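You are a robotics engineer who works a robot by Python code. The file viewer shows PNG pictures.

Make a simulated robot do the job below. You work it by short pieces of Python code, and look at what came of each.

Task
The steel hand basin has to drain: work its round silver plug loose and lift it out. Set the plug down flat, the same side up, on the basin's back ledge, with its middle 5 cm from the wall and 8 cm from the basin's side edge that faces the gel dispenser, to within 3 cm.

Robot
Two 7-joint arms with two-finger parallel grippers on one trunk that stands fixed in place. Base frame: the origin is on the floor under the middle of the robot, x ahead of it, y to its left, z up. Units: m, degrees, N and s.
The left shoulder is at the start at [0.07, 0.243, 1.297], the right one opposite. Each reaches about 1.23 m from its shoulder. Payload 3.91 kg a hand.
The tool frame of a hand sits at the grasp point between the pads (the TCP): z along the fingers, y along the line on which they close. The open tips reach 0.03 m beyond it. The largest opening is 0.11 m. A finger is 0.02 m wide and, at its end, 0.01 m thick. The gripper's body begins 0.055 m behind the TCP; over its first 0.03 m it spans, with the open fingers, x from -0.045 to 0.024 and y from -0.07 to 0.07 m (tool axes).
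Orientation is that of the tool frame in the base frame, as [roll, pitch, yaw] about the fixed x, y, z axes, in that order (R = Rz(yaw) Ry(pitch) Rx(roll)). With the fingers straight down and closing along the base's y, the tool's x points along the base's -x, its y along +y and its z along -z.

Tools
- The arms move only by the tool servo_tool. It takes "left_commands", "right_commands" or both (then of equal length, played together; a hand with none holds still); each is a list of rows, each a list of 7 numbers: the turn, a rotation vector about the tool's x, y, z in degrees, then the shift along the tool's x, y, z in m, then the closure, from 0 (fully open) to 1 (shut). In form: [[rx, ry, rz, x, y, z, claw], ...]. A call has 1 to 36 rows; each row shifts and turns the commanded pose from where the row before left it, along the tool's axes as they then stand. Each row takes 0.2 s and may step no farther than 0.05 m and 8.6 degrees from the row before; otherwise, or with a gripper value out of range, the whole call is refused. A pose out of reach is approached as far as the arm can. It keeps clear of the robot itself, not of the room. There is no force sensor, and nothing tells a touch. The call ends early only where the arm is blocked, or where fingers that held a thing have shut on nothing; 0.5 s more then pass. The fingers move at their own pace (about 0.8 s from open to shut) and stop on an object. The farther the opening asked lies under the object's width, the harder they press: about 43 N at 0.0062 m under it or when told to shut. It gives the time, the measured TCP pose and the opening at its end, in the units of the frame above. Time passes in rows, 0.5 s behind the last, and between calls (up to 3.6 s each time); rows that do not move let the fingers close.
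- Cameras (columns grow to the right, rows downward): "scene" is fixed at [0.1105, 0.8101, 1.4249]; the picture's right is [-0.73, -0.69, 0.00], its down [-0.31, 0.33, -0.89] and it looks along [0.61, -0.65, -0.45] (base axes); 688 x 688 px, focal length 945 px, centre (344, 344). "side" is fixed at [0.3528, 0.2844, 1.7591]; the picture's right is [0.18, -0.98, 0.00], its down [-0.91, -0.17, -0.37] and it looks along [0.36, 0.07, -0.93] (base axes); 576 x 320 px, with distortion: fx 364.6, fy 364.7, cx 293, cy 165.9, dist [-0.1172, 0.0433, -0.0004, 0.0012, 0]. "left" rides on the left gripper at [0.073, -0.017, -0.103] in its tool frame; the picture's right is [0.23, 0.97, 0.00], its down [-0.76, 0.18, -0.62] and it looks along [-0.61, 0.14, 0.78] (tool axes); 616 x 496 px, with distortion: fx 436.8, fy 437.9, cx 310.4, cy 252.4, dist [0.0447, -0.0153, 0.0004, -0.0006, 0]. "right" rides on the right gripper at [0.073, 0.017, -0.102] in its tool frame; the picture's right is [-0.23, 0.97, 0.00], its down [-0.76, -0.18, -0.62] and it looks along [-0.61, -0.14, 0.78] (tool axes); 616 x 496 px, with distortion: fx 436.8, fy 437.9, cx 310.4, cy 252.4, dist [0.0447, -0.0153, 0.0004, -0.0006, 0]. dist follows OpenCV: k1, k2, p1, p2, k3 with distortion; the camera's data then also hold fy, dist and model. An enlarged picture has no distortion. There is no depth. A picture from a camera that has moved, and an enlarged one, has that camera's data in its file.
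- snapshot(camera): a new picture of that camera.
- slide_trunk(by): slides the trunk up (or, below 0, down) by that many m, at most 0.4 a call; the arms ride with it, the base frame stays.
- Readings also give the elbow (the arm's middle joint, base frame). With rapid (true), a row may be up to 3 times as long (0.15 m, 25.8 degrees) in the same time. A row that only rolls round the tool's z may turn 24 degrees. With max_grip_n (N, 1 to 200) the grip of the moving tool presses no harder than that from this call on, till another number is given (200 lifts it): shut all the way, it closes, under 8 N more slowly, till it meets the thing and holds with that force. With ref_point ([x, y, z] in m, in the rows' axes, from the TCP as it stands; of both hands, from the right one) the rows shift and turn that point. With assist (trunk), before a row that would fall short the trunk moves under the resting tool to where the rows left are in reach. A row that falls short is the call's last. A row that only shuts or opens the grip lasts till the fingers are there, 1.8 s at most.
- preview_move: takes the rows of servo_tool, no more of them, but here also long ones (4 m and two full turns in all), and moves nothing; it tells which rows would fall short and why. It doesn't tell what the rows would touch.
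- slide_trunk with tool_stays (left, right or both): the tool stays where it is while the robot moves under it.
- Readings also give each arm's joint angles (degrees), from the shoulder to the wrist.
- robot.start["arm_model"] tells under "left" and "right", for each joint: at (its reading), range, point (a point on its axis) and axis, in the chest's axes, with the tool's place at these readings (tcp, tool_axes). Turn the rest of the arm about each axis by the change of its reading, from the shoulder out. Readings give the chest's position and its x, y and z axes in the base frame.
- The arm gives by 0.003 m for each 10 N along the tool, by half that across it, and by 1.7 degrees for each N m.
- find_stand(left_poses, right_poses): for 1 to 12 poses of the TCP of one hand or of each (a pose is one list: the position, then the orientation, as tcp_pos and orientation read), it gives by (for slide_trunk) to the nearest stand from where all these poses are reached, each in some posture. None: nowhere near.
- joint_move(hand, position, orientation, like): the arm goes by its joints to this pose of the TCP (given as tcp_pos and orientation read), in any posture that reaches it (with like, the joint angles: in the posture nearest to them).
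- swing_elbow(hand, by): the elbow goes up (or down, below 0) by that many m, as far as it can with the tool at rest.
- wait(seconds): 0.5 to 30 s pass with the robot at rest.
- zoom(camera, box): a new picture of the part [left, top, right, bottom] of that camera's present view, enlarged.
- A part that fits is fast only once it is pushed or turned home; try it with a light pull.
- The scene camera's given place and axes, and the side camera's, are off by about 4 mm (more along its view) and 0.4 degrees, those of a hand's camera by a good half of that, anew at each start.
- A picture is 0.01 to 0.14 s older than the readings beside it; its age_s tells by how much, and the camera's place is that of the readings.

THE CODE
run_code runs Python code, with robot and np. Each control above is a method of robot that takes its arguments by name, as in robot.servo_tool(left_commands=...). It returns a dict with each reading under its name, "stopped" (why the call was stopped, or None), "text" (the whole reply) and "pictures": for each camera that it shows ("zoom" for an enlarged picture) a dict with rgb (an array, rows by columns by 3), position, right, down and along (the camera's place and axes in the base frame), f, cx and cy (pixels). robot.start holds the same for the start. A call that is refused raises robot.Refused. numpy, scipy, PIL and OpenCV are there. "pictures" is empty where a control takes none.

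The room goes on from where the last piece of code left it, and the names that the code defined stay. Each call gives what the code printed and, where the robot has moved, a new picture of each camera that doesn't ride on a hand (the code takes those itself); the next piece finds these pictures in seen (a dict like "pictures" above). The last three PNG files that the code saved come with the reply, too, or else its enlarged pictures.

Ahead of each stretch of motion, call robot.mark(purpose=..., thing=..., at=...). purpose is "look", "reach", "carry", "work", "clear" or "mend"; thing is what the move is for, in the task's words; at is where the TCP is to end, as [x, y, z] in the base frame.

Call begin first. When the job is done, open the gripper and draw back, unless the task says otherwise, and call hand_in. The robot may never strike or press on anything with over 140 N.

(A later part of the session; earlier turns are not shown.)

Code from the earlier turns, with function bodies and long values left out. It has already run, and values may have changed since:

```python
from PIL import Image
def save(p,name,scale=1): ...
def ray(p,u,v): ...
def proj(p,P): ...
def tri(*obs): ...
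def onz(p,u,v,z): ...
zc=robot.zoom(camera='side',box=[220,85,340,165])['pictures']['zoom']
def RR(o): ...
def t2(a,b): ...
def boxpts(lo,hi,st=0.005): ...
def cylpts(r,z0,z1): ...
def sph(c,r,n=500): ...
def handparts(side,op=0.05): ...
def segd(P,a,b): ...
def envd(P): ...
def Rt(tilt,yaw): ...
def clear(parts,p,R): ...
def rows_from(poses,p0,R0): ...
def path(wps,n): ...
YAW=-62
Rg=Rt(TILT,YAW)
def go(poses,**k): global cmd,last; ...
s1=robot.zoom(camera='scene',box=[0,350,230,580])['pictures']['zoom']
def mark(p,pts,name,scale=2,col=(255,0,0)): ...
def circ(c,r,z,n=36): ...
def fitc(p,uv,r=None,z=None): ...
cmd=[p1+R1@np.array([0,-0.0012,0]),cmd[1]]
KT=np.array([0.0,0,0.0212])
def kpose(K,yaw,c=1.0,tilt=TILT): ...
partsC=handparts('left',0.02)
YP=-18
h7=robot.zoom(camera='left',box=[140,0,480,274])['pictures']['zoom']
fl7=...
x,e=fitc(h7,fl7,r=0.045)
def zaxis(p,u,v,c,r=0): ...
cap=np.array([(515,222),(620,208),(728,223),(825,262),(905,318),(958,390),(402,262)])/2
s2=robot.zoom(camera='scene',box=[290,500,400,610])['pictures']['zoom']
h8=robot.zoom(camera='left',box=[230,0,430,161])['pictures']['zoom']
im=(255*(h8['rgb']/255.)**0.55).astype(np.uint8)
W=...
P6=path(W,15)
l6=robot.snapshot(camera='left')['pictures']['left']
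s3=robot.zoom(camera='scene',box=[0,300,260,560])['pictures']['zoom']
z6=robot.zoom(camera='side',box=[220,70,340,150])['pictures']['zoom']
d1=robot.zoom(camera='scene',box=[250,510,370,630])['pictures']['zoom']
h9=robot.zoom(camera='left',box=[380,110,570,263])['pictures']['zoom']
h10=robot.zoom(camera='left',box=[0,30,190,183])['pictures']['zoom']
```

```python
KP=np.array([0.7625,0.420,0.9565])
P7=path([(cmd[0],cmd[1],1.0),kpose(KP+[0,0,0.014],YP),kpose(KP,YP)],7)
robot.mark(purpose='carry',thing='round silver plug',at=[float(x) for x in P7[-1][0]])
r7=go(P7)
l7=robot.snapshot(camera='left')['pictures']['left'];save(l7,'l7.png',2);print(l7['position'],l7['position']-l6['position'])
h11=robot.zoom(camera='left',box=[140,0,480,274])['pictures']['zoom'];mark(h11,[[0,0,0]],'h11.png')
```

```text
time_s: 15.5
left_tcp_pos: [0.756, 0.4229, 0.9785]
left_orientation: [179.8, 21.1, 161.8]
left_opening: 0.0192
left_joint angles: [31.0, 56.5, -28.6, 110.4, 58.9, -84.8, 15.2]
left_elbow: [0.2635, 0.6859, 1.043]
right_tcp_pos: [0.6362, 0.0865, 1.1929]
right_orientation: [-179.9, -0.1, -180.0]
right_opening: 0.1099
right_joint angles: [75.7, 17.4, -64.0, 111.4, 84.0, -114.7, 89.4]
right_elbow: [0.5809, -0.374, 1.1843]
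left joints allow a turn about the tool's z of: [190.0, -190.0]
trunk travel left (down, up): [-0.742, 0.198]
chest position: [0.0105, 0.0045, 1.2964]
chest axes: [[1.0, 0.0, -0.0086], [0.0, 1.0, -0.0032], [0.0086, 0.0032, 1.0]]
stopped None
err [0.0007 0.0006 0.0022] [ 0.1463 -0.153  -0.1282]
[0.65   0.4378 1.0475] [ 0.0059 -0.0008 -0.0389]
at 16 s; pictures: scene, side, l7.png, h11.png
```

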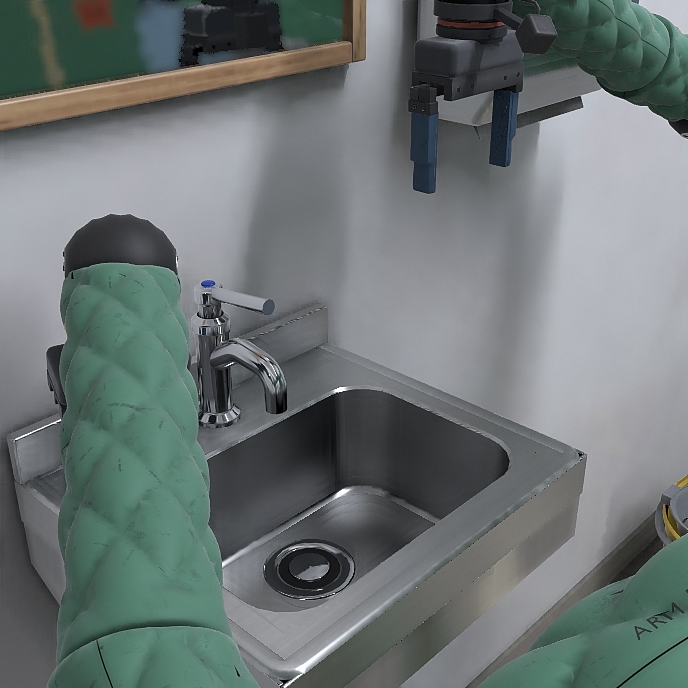

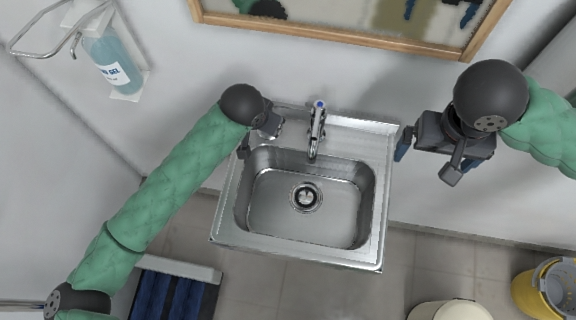

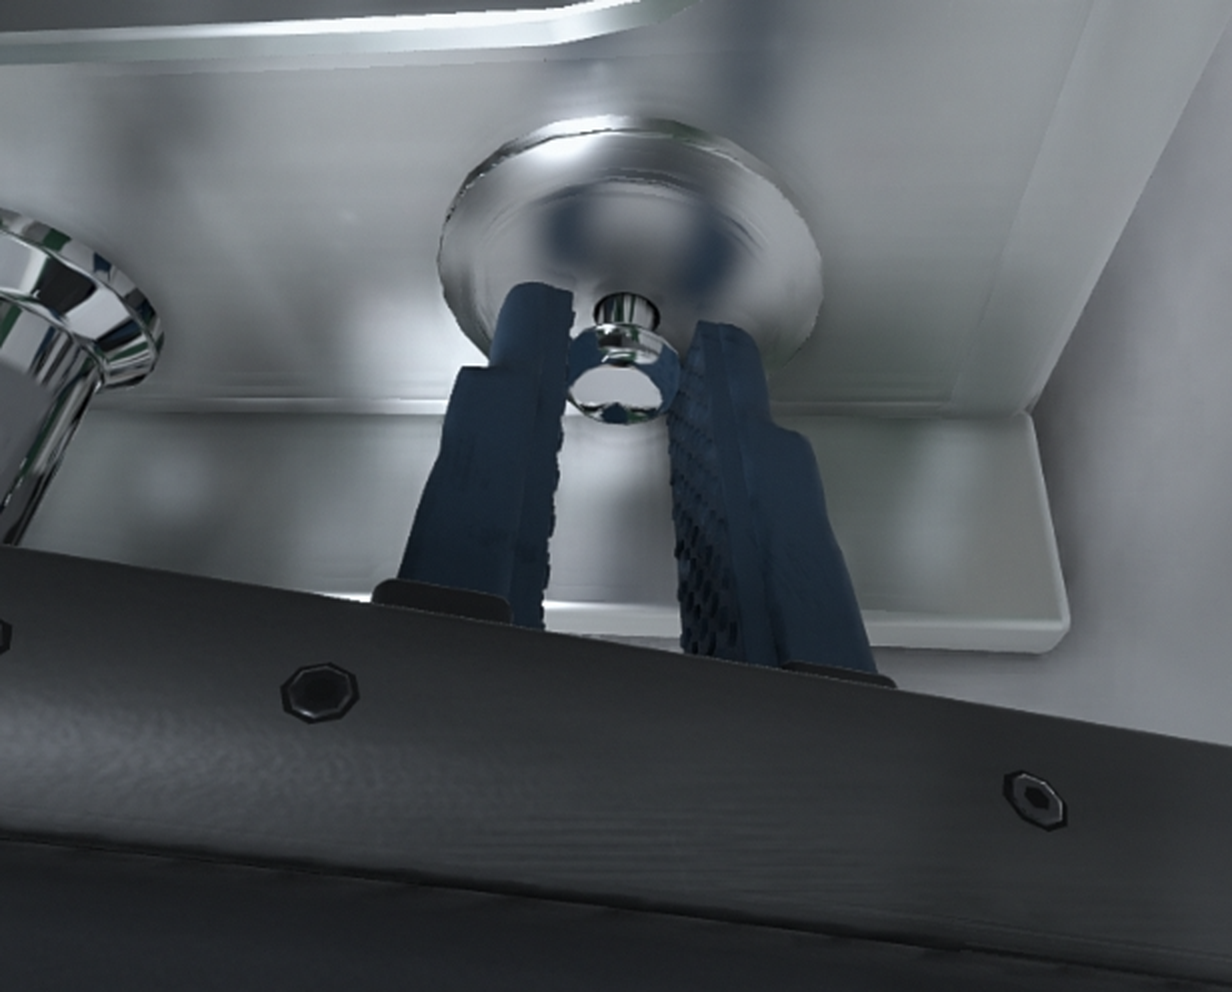

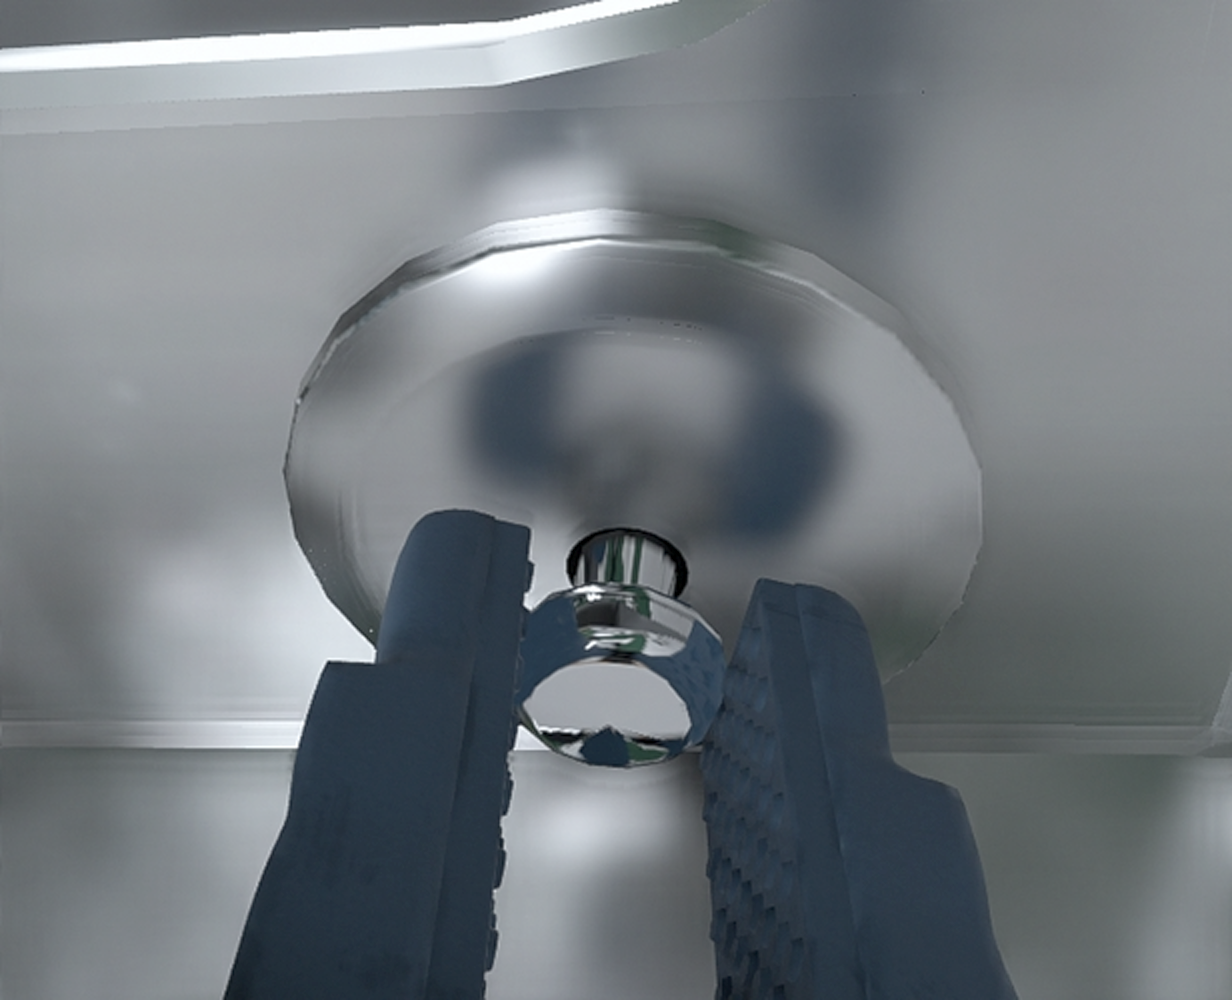

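```python
print('speck',tri((l6,200,56.5),(l7,174,107.5)))
print('outer',tri((l6,987/2,302/2),(l7,1026/2,411/2)))
print('inner',tri((l6,920/2,294/2),(l7,945/2,403/2)))
print('back top',tri((l6,1003/2,502/2),(l7,1048/2,652/2)))
cap=np.array([(509,222),(614,208),(720,222),(818,260),(898,315),(953,388),(408,260)])/2
for r in (0.033,0.0335): print('cap lower edge',r,fitc(h11,cap,r=r))
```

```text
speck (array([0.7499, 0.3707, 0.9308]), [0.0005, 0.0005])
outer (array([0.8134, 0.5008, 0.9243]), [0.0001, 0.0001])
inner (array([0.8099, 0.4837, 0.9246]), [0.0006, 0.0006])
back top (array([0.8228, 0.4998, 0.9767]), [0.0001, 0.0001])
cap lower edge 0.033 (array([0.7623, 0.4184, 0.9348]), np.float64(7.058891181456021e-05))
cap lower edge 0.0335 (array([0.764 , 0.4181, 0.9331]), np.float64(7.165844078119947e-05))
at 16 s; pictures: none, as the robot has not moved
```

```python
z7=robot.zoom(camera='side',box=[235,95,331,148])['pictures']['zoom'];save(z7,'z7.png',2.5)
h12=robot.zoom(camera='left',box=[0,80,150,201])['pictures']['zoom'];save(h12,'h12.png',2)
h13=robot.zoom(camera='left',box=[420,130,570,251])['pictures']['zoom']
a=h13['rgb'].astype(float);a=(a-a.min())/(a.max()-a.min())*255;Image.fromarray(a.astype(np.uint8)).resize((a.shape[1]*2,a.shape[0]*2)).save('h13.png')
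```

```text
at 16 s; pictures: z7.png, h12.png, h13.png
```

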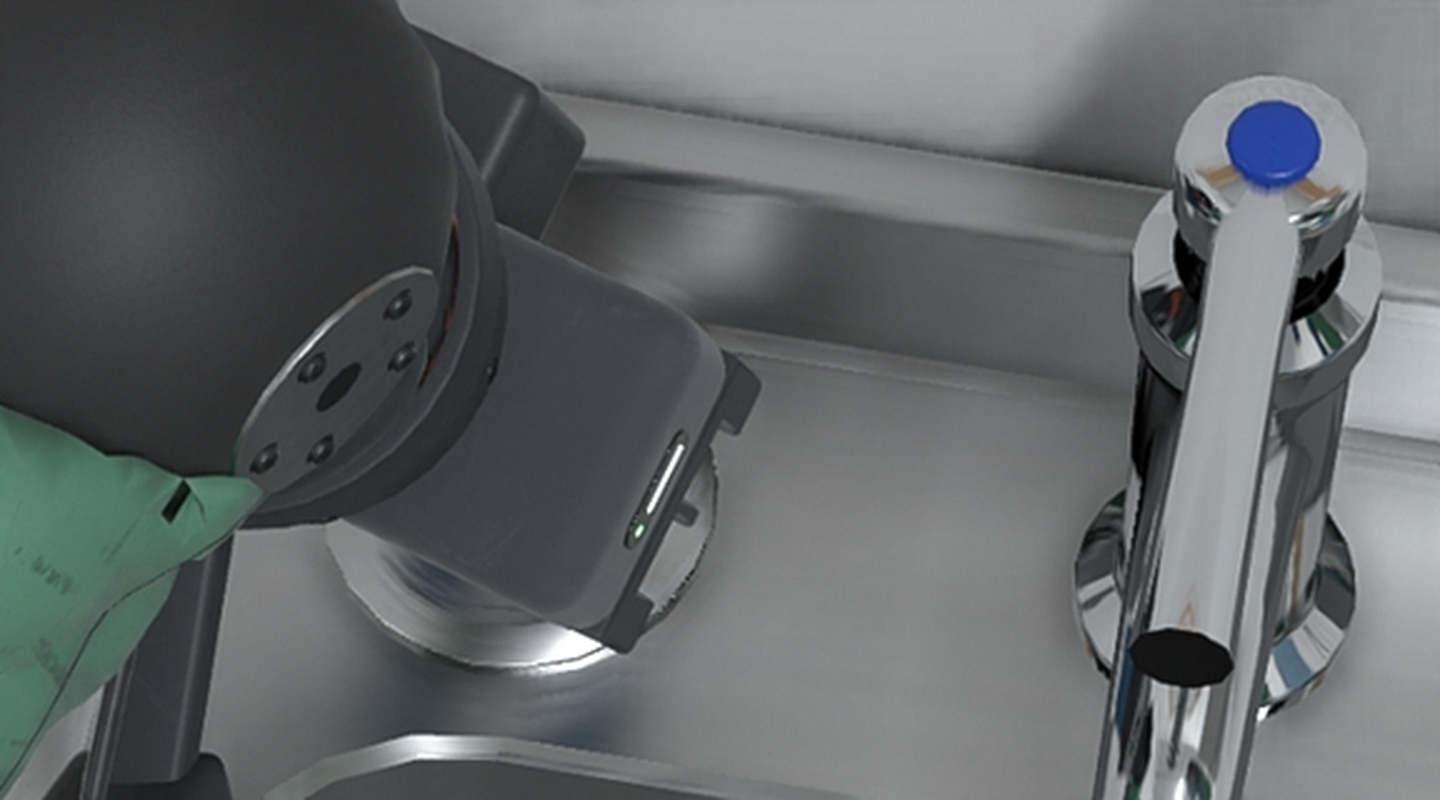

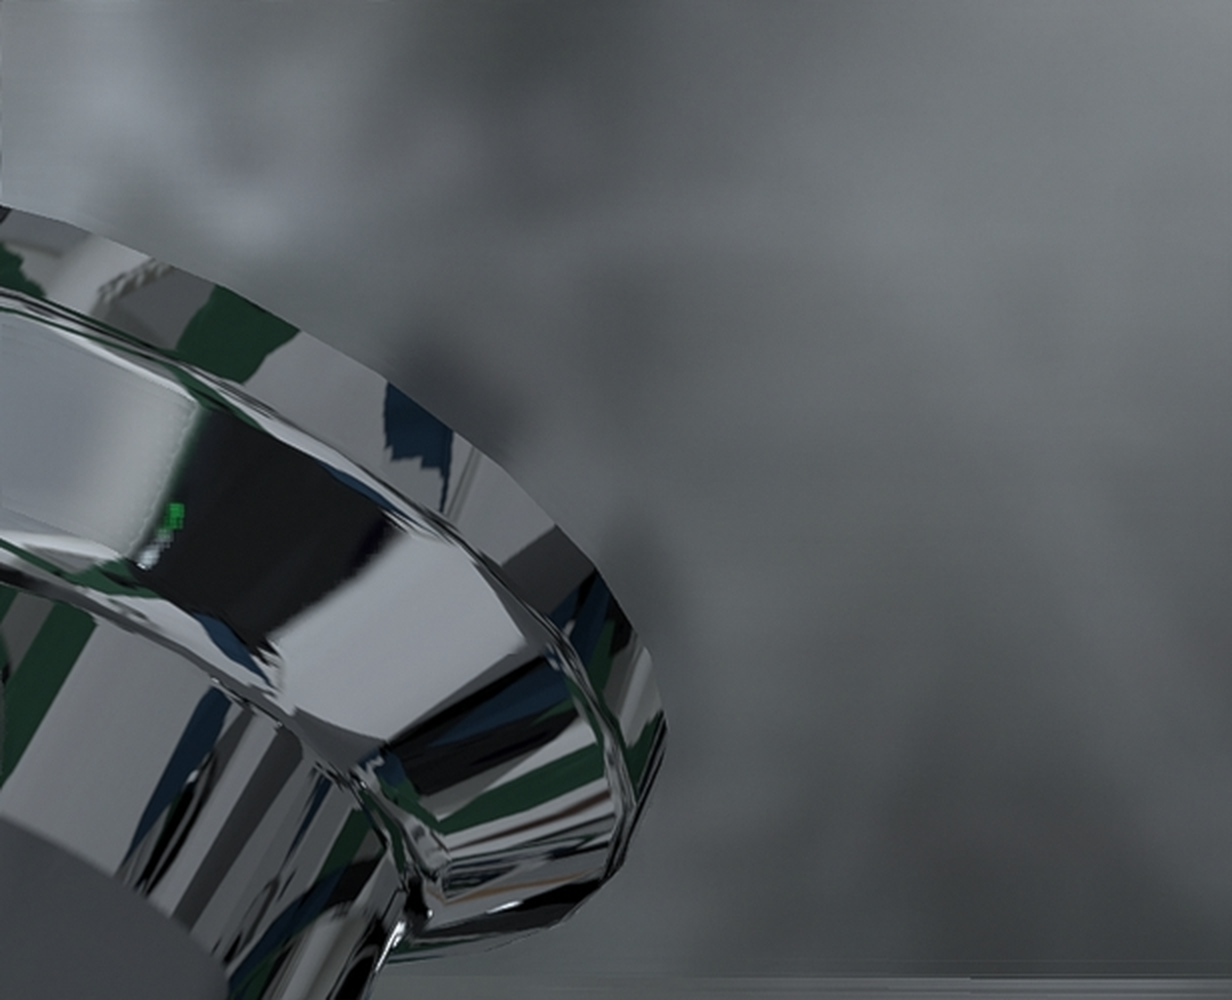

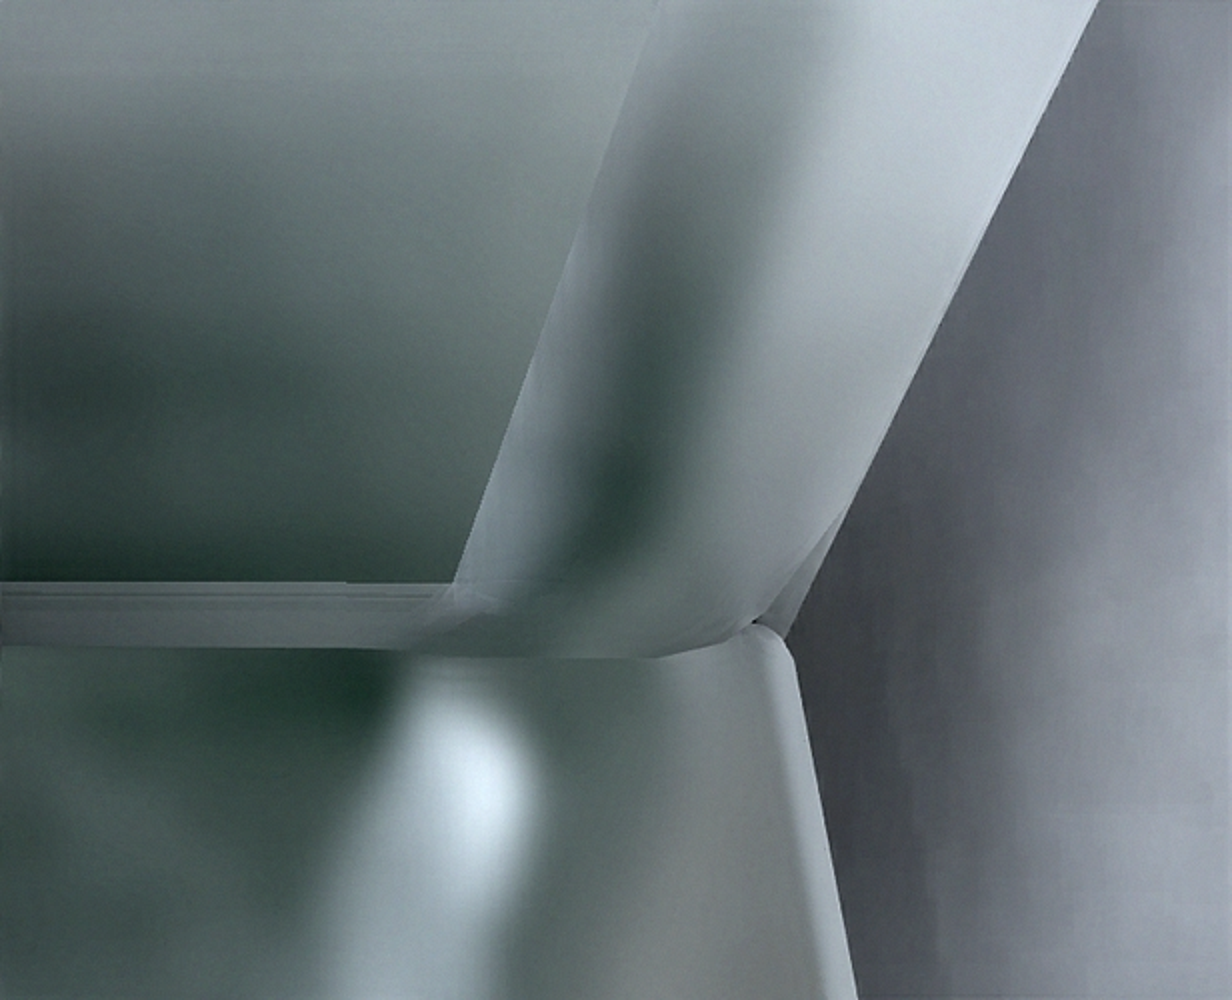

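```python
zz=0.932
ps,e=fitc(z7,np.array([(326,530),(340,575),(372,618),(430,655),(500,672),(560,671),(606,659),(660,622),(700,570),(718,515),(719,470)])/2.5,z=zz+0.002);print('plug side',ps,e)
ts,e=fitc(z7,np.array([(1100,508),(1076,560),(1075,610),(1085,648),(1108,682),(1265,719),(1312,690),(1346,645),(1358,600),(1350,545)])/2.5,z=zz+0.002);print('tap side',ts,e)
cs=onz(zc,329/2,221/2,zz);print(cs,'tap edge->corner',cs[1]-ts[1]-ts[2],'plug->corner',cs[:2]-ps[:2])
for z in (0.928,0.930,0.932,0.934):
    c=onz(h13,455/2,583/2,z);t=np.array([onz(h12,u/2,v/2,z) for u,v in ((65,222),(220,285),(370,370),(500,466),(596,568),(651,657))])
    print(z,'tap edge->corner',c[1]-t[:,1].max(),c)
print('plug hand',fitc(h11,cap,r=ps[2]))
```

```text
plug side [0.7661 0.4212 0.0339] 0.00022267835625644483
tap side [0.7694 0.3021 0.0245] 0.0003793277532223696
[0.8016 0.4843 0.932 ] tap edge->corner 0.15774473696723273 plug->corner [0.0355 0.0631]
0.928 tap edge->corner 0.16420144332022846 [0.805  0.4826 0.928 ]
0.93 tap edge->corner 0.16145330200942964 [0.8024 0.4819 0.93  ]
0.932 tap edge->corner 0.1587051606986309 [0.7999 0.4811 0.932 ]
0.934 tap edge->corner 0.15595701938783207 [0.7973 0.4804 0.934 ]
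plug hand (array([0.7652, 0.4179, 0.9319]), np.float64(7.241077155640815e-05))
at 16 s; pictures: none, as the robot has not moved
```

```python
p0,R0_=cmd
end=np.array([0.665,0.455,1.10])
P8=[(p0,R0_,0.72),(p0,R0_,0.6),(p0,R0_,0.55)]+path([(p0,R0_,0.55),(p0-R0_[:,2]*0.045,R0_,0.4),(end,R0_,0.0)],8)
print([clear(handparts('left',0.11*(1-c)),p,R)[0] for p,R,c in P8])
robot.mark(purpose='clear',thing='round silver plug',at=[float(x) for x in end])
r8=go(P8)
l8=robot.snapshot(camera='left')['pictures']['left'];save(l8,'l8.png',2)
z8=robot.zoom(camera='side',box=[220,85,340,165])['pictures']['zoom'];save(z8,'z8.png',2)
```

```text
[(0.031, 'fing', 'wall'), (0.0289, 'fing', 'wall'), (0.0281, 'fing', 'wall'), (0.0323, 'fing', 'wall'), (0.0454, 'fing', 'wall'), (0.0569, 'bump', 'wall'), (0.0668, 'fing', 'spout'), (0.0687, 'fing', 'lever'), (0.0711, 'fing', 'lever'), (0.0779, 'fing', 'lever'), (0.0832, 'fing', 'lever')]
time_s: 18.7
left_tcp_pos: [0.6663, 0.4546, 1.0996]
left_orientation: [179.8, 21.1, 162.0]
left_opening: 0.11
left_joint angles: [27.6, 68.4, -18.3, 122.2, 71.2, -89.1, 19.6]
left_elbow: [0.2013, 0.74, 1.1267]
right_tcp_pos: [0.6365, 0.0866, 1.1929]
right_orientation: [-179.9, -0.1, -180.0]
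right_opening: 0.1099
right_joint angles: [75.8, 17.5, -64.0, 111.3, 84.0, -114.7, 89.4]
right_elbow: [0.5809, -0.374, 1.1843]
left joints allow a turn about the tool's z of: [190.0, -160.0]
trunk travel left (down, up): [-0.742, 0.198]
chest position: [0.0106, 0.0041, 1.296]
chest axes: [[1.0, -0.0002, -0.0082], [0.0002, 1.0, -0.0038], [0.0082, 0.0038, 1.0]]
stopped None
err [ 0.0013 -0.0004 -0.0004] [ 0.1466 -0.1528  0.0718]
at 19 s; pictures: scene, side, l8.png, z8.png
```

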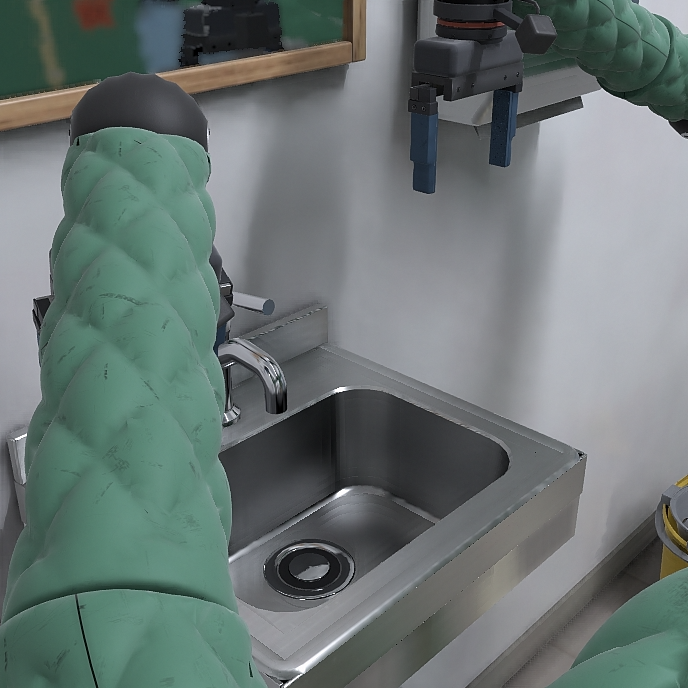

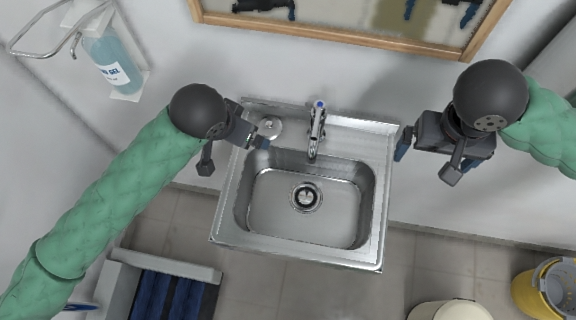

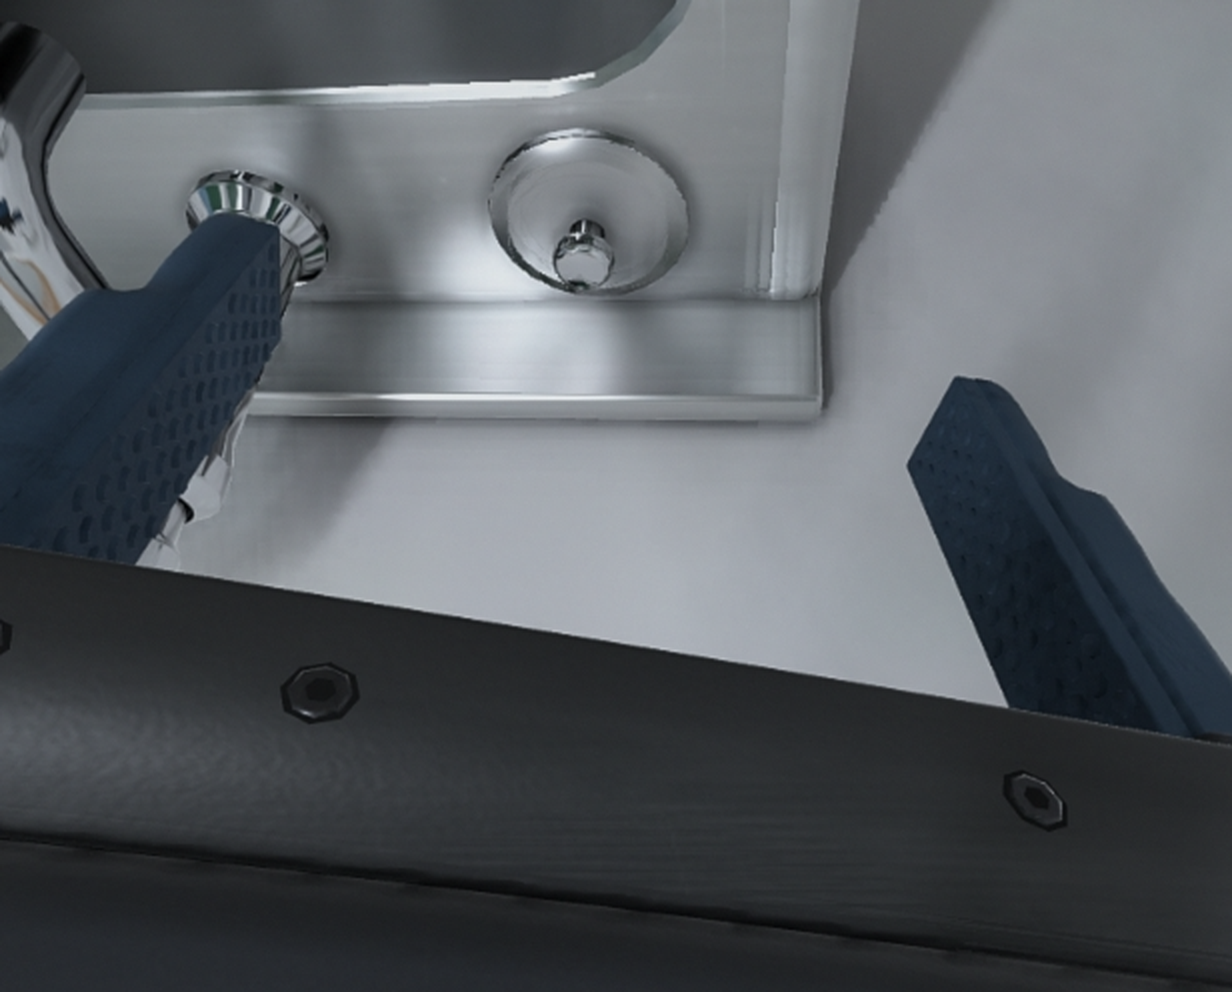

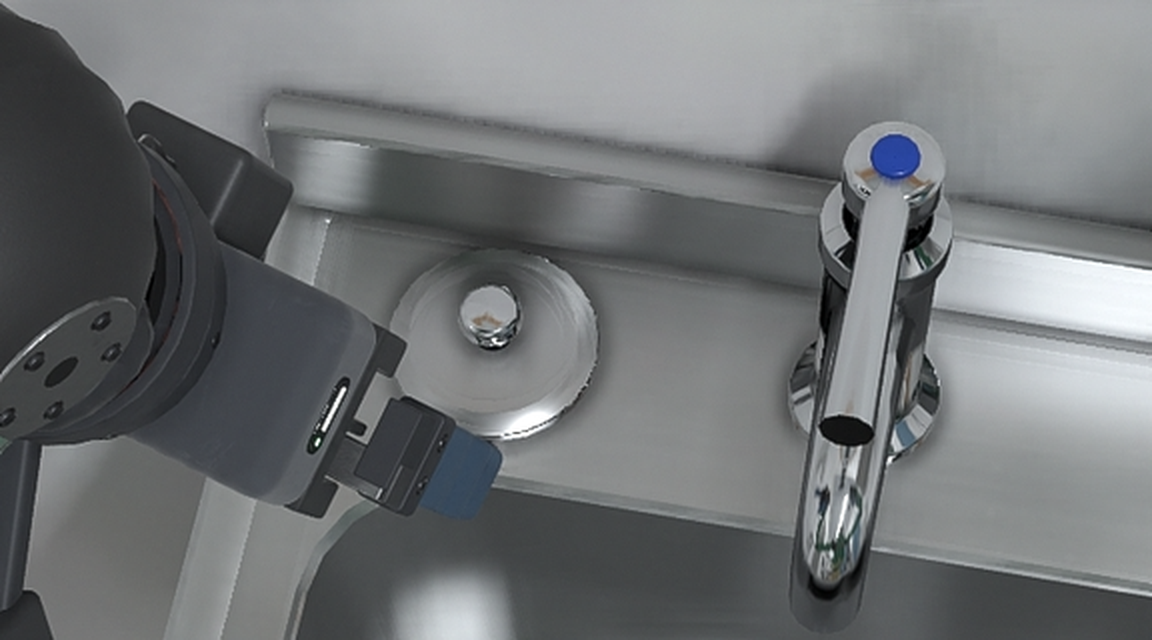

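```python
pf,e=fitc(z8,np.array([(392,320),(412,283),(450,256),(500,247),(550,258),(586,293),(600,340),(588,388),(555,424),(505,439)])/2,z=0.935)
wall=tri((l8,812/2,421/2),(l7,1048/2,652/2),(l6,1003/2,502/2),(z8,270/2,95/2))[0]
edge=onz(z8,185/2,570/2,0.932)
print(pf,e,'from wall',wall[0]-pf[0],'from left edge',edge[1]-pf[1])
print('knob top',tri((l8,583/2,266/2),(z8,490/2,309/2)))
```

```text
[0.7663 0.4215 0.0346] 0.00044172928134155045 from wall 0.051175586922054705 from left edge 0.0788856250813541
knob top (array([0.7681, 0.4216, 0.9522]), [0.001, 0.001])
at 19 s; pictures: none, as the robot has not moved
```

Request:
hand_in()

```text
Handed in.
```

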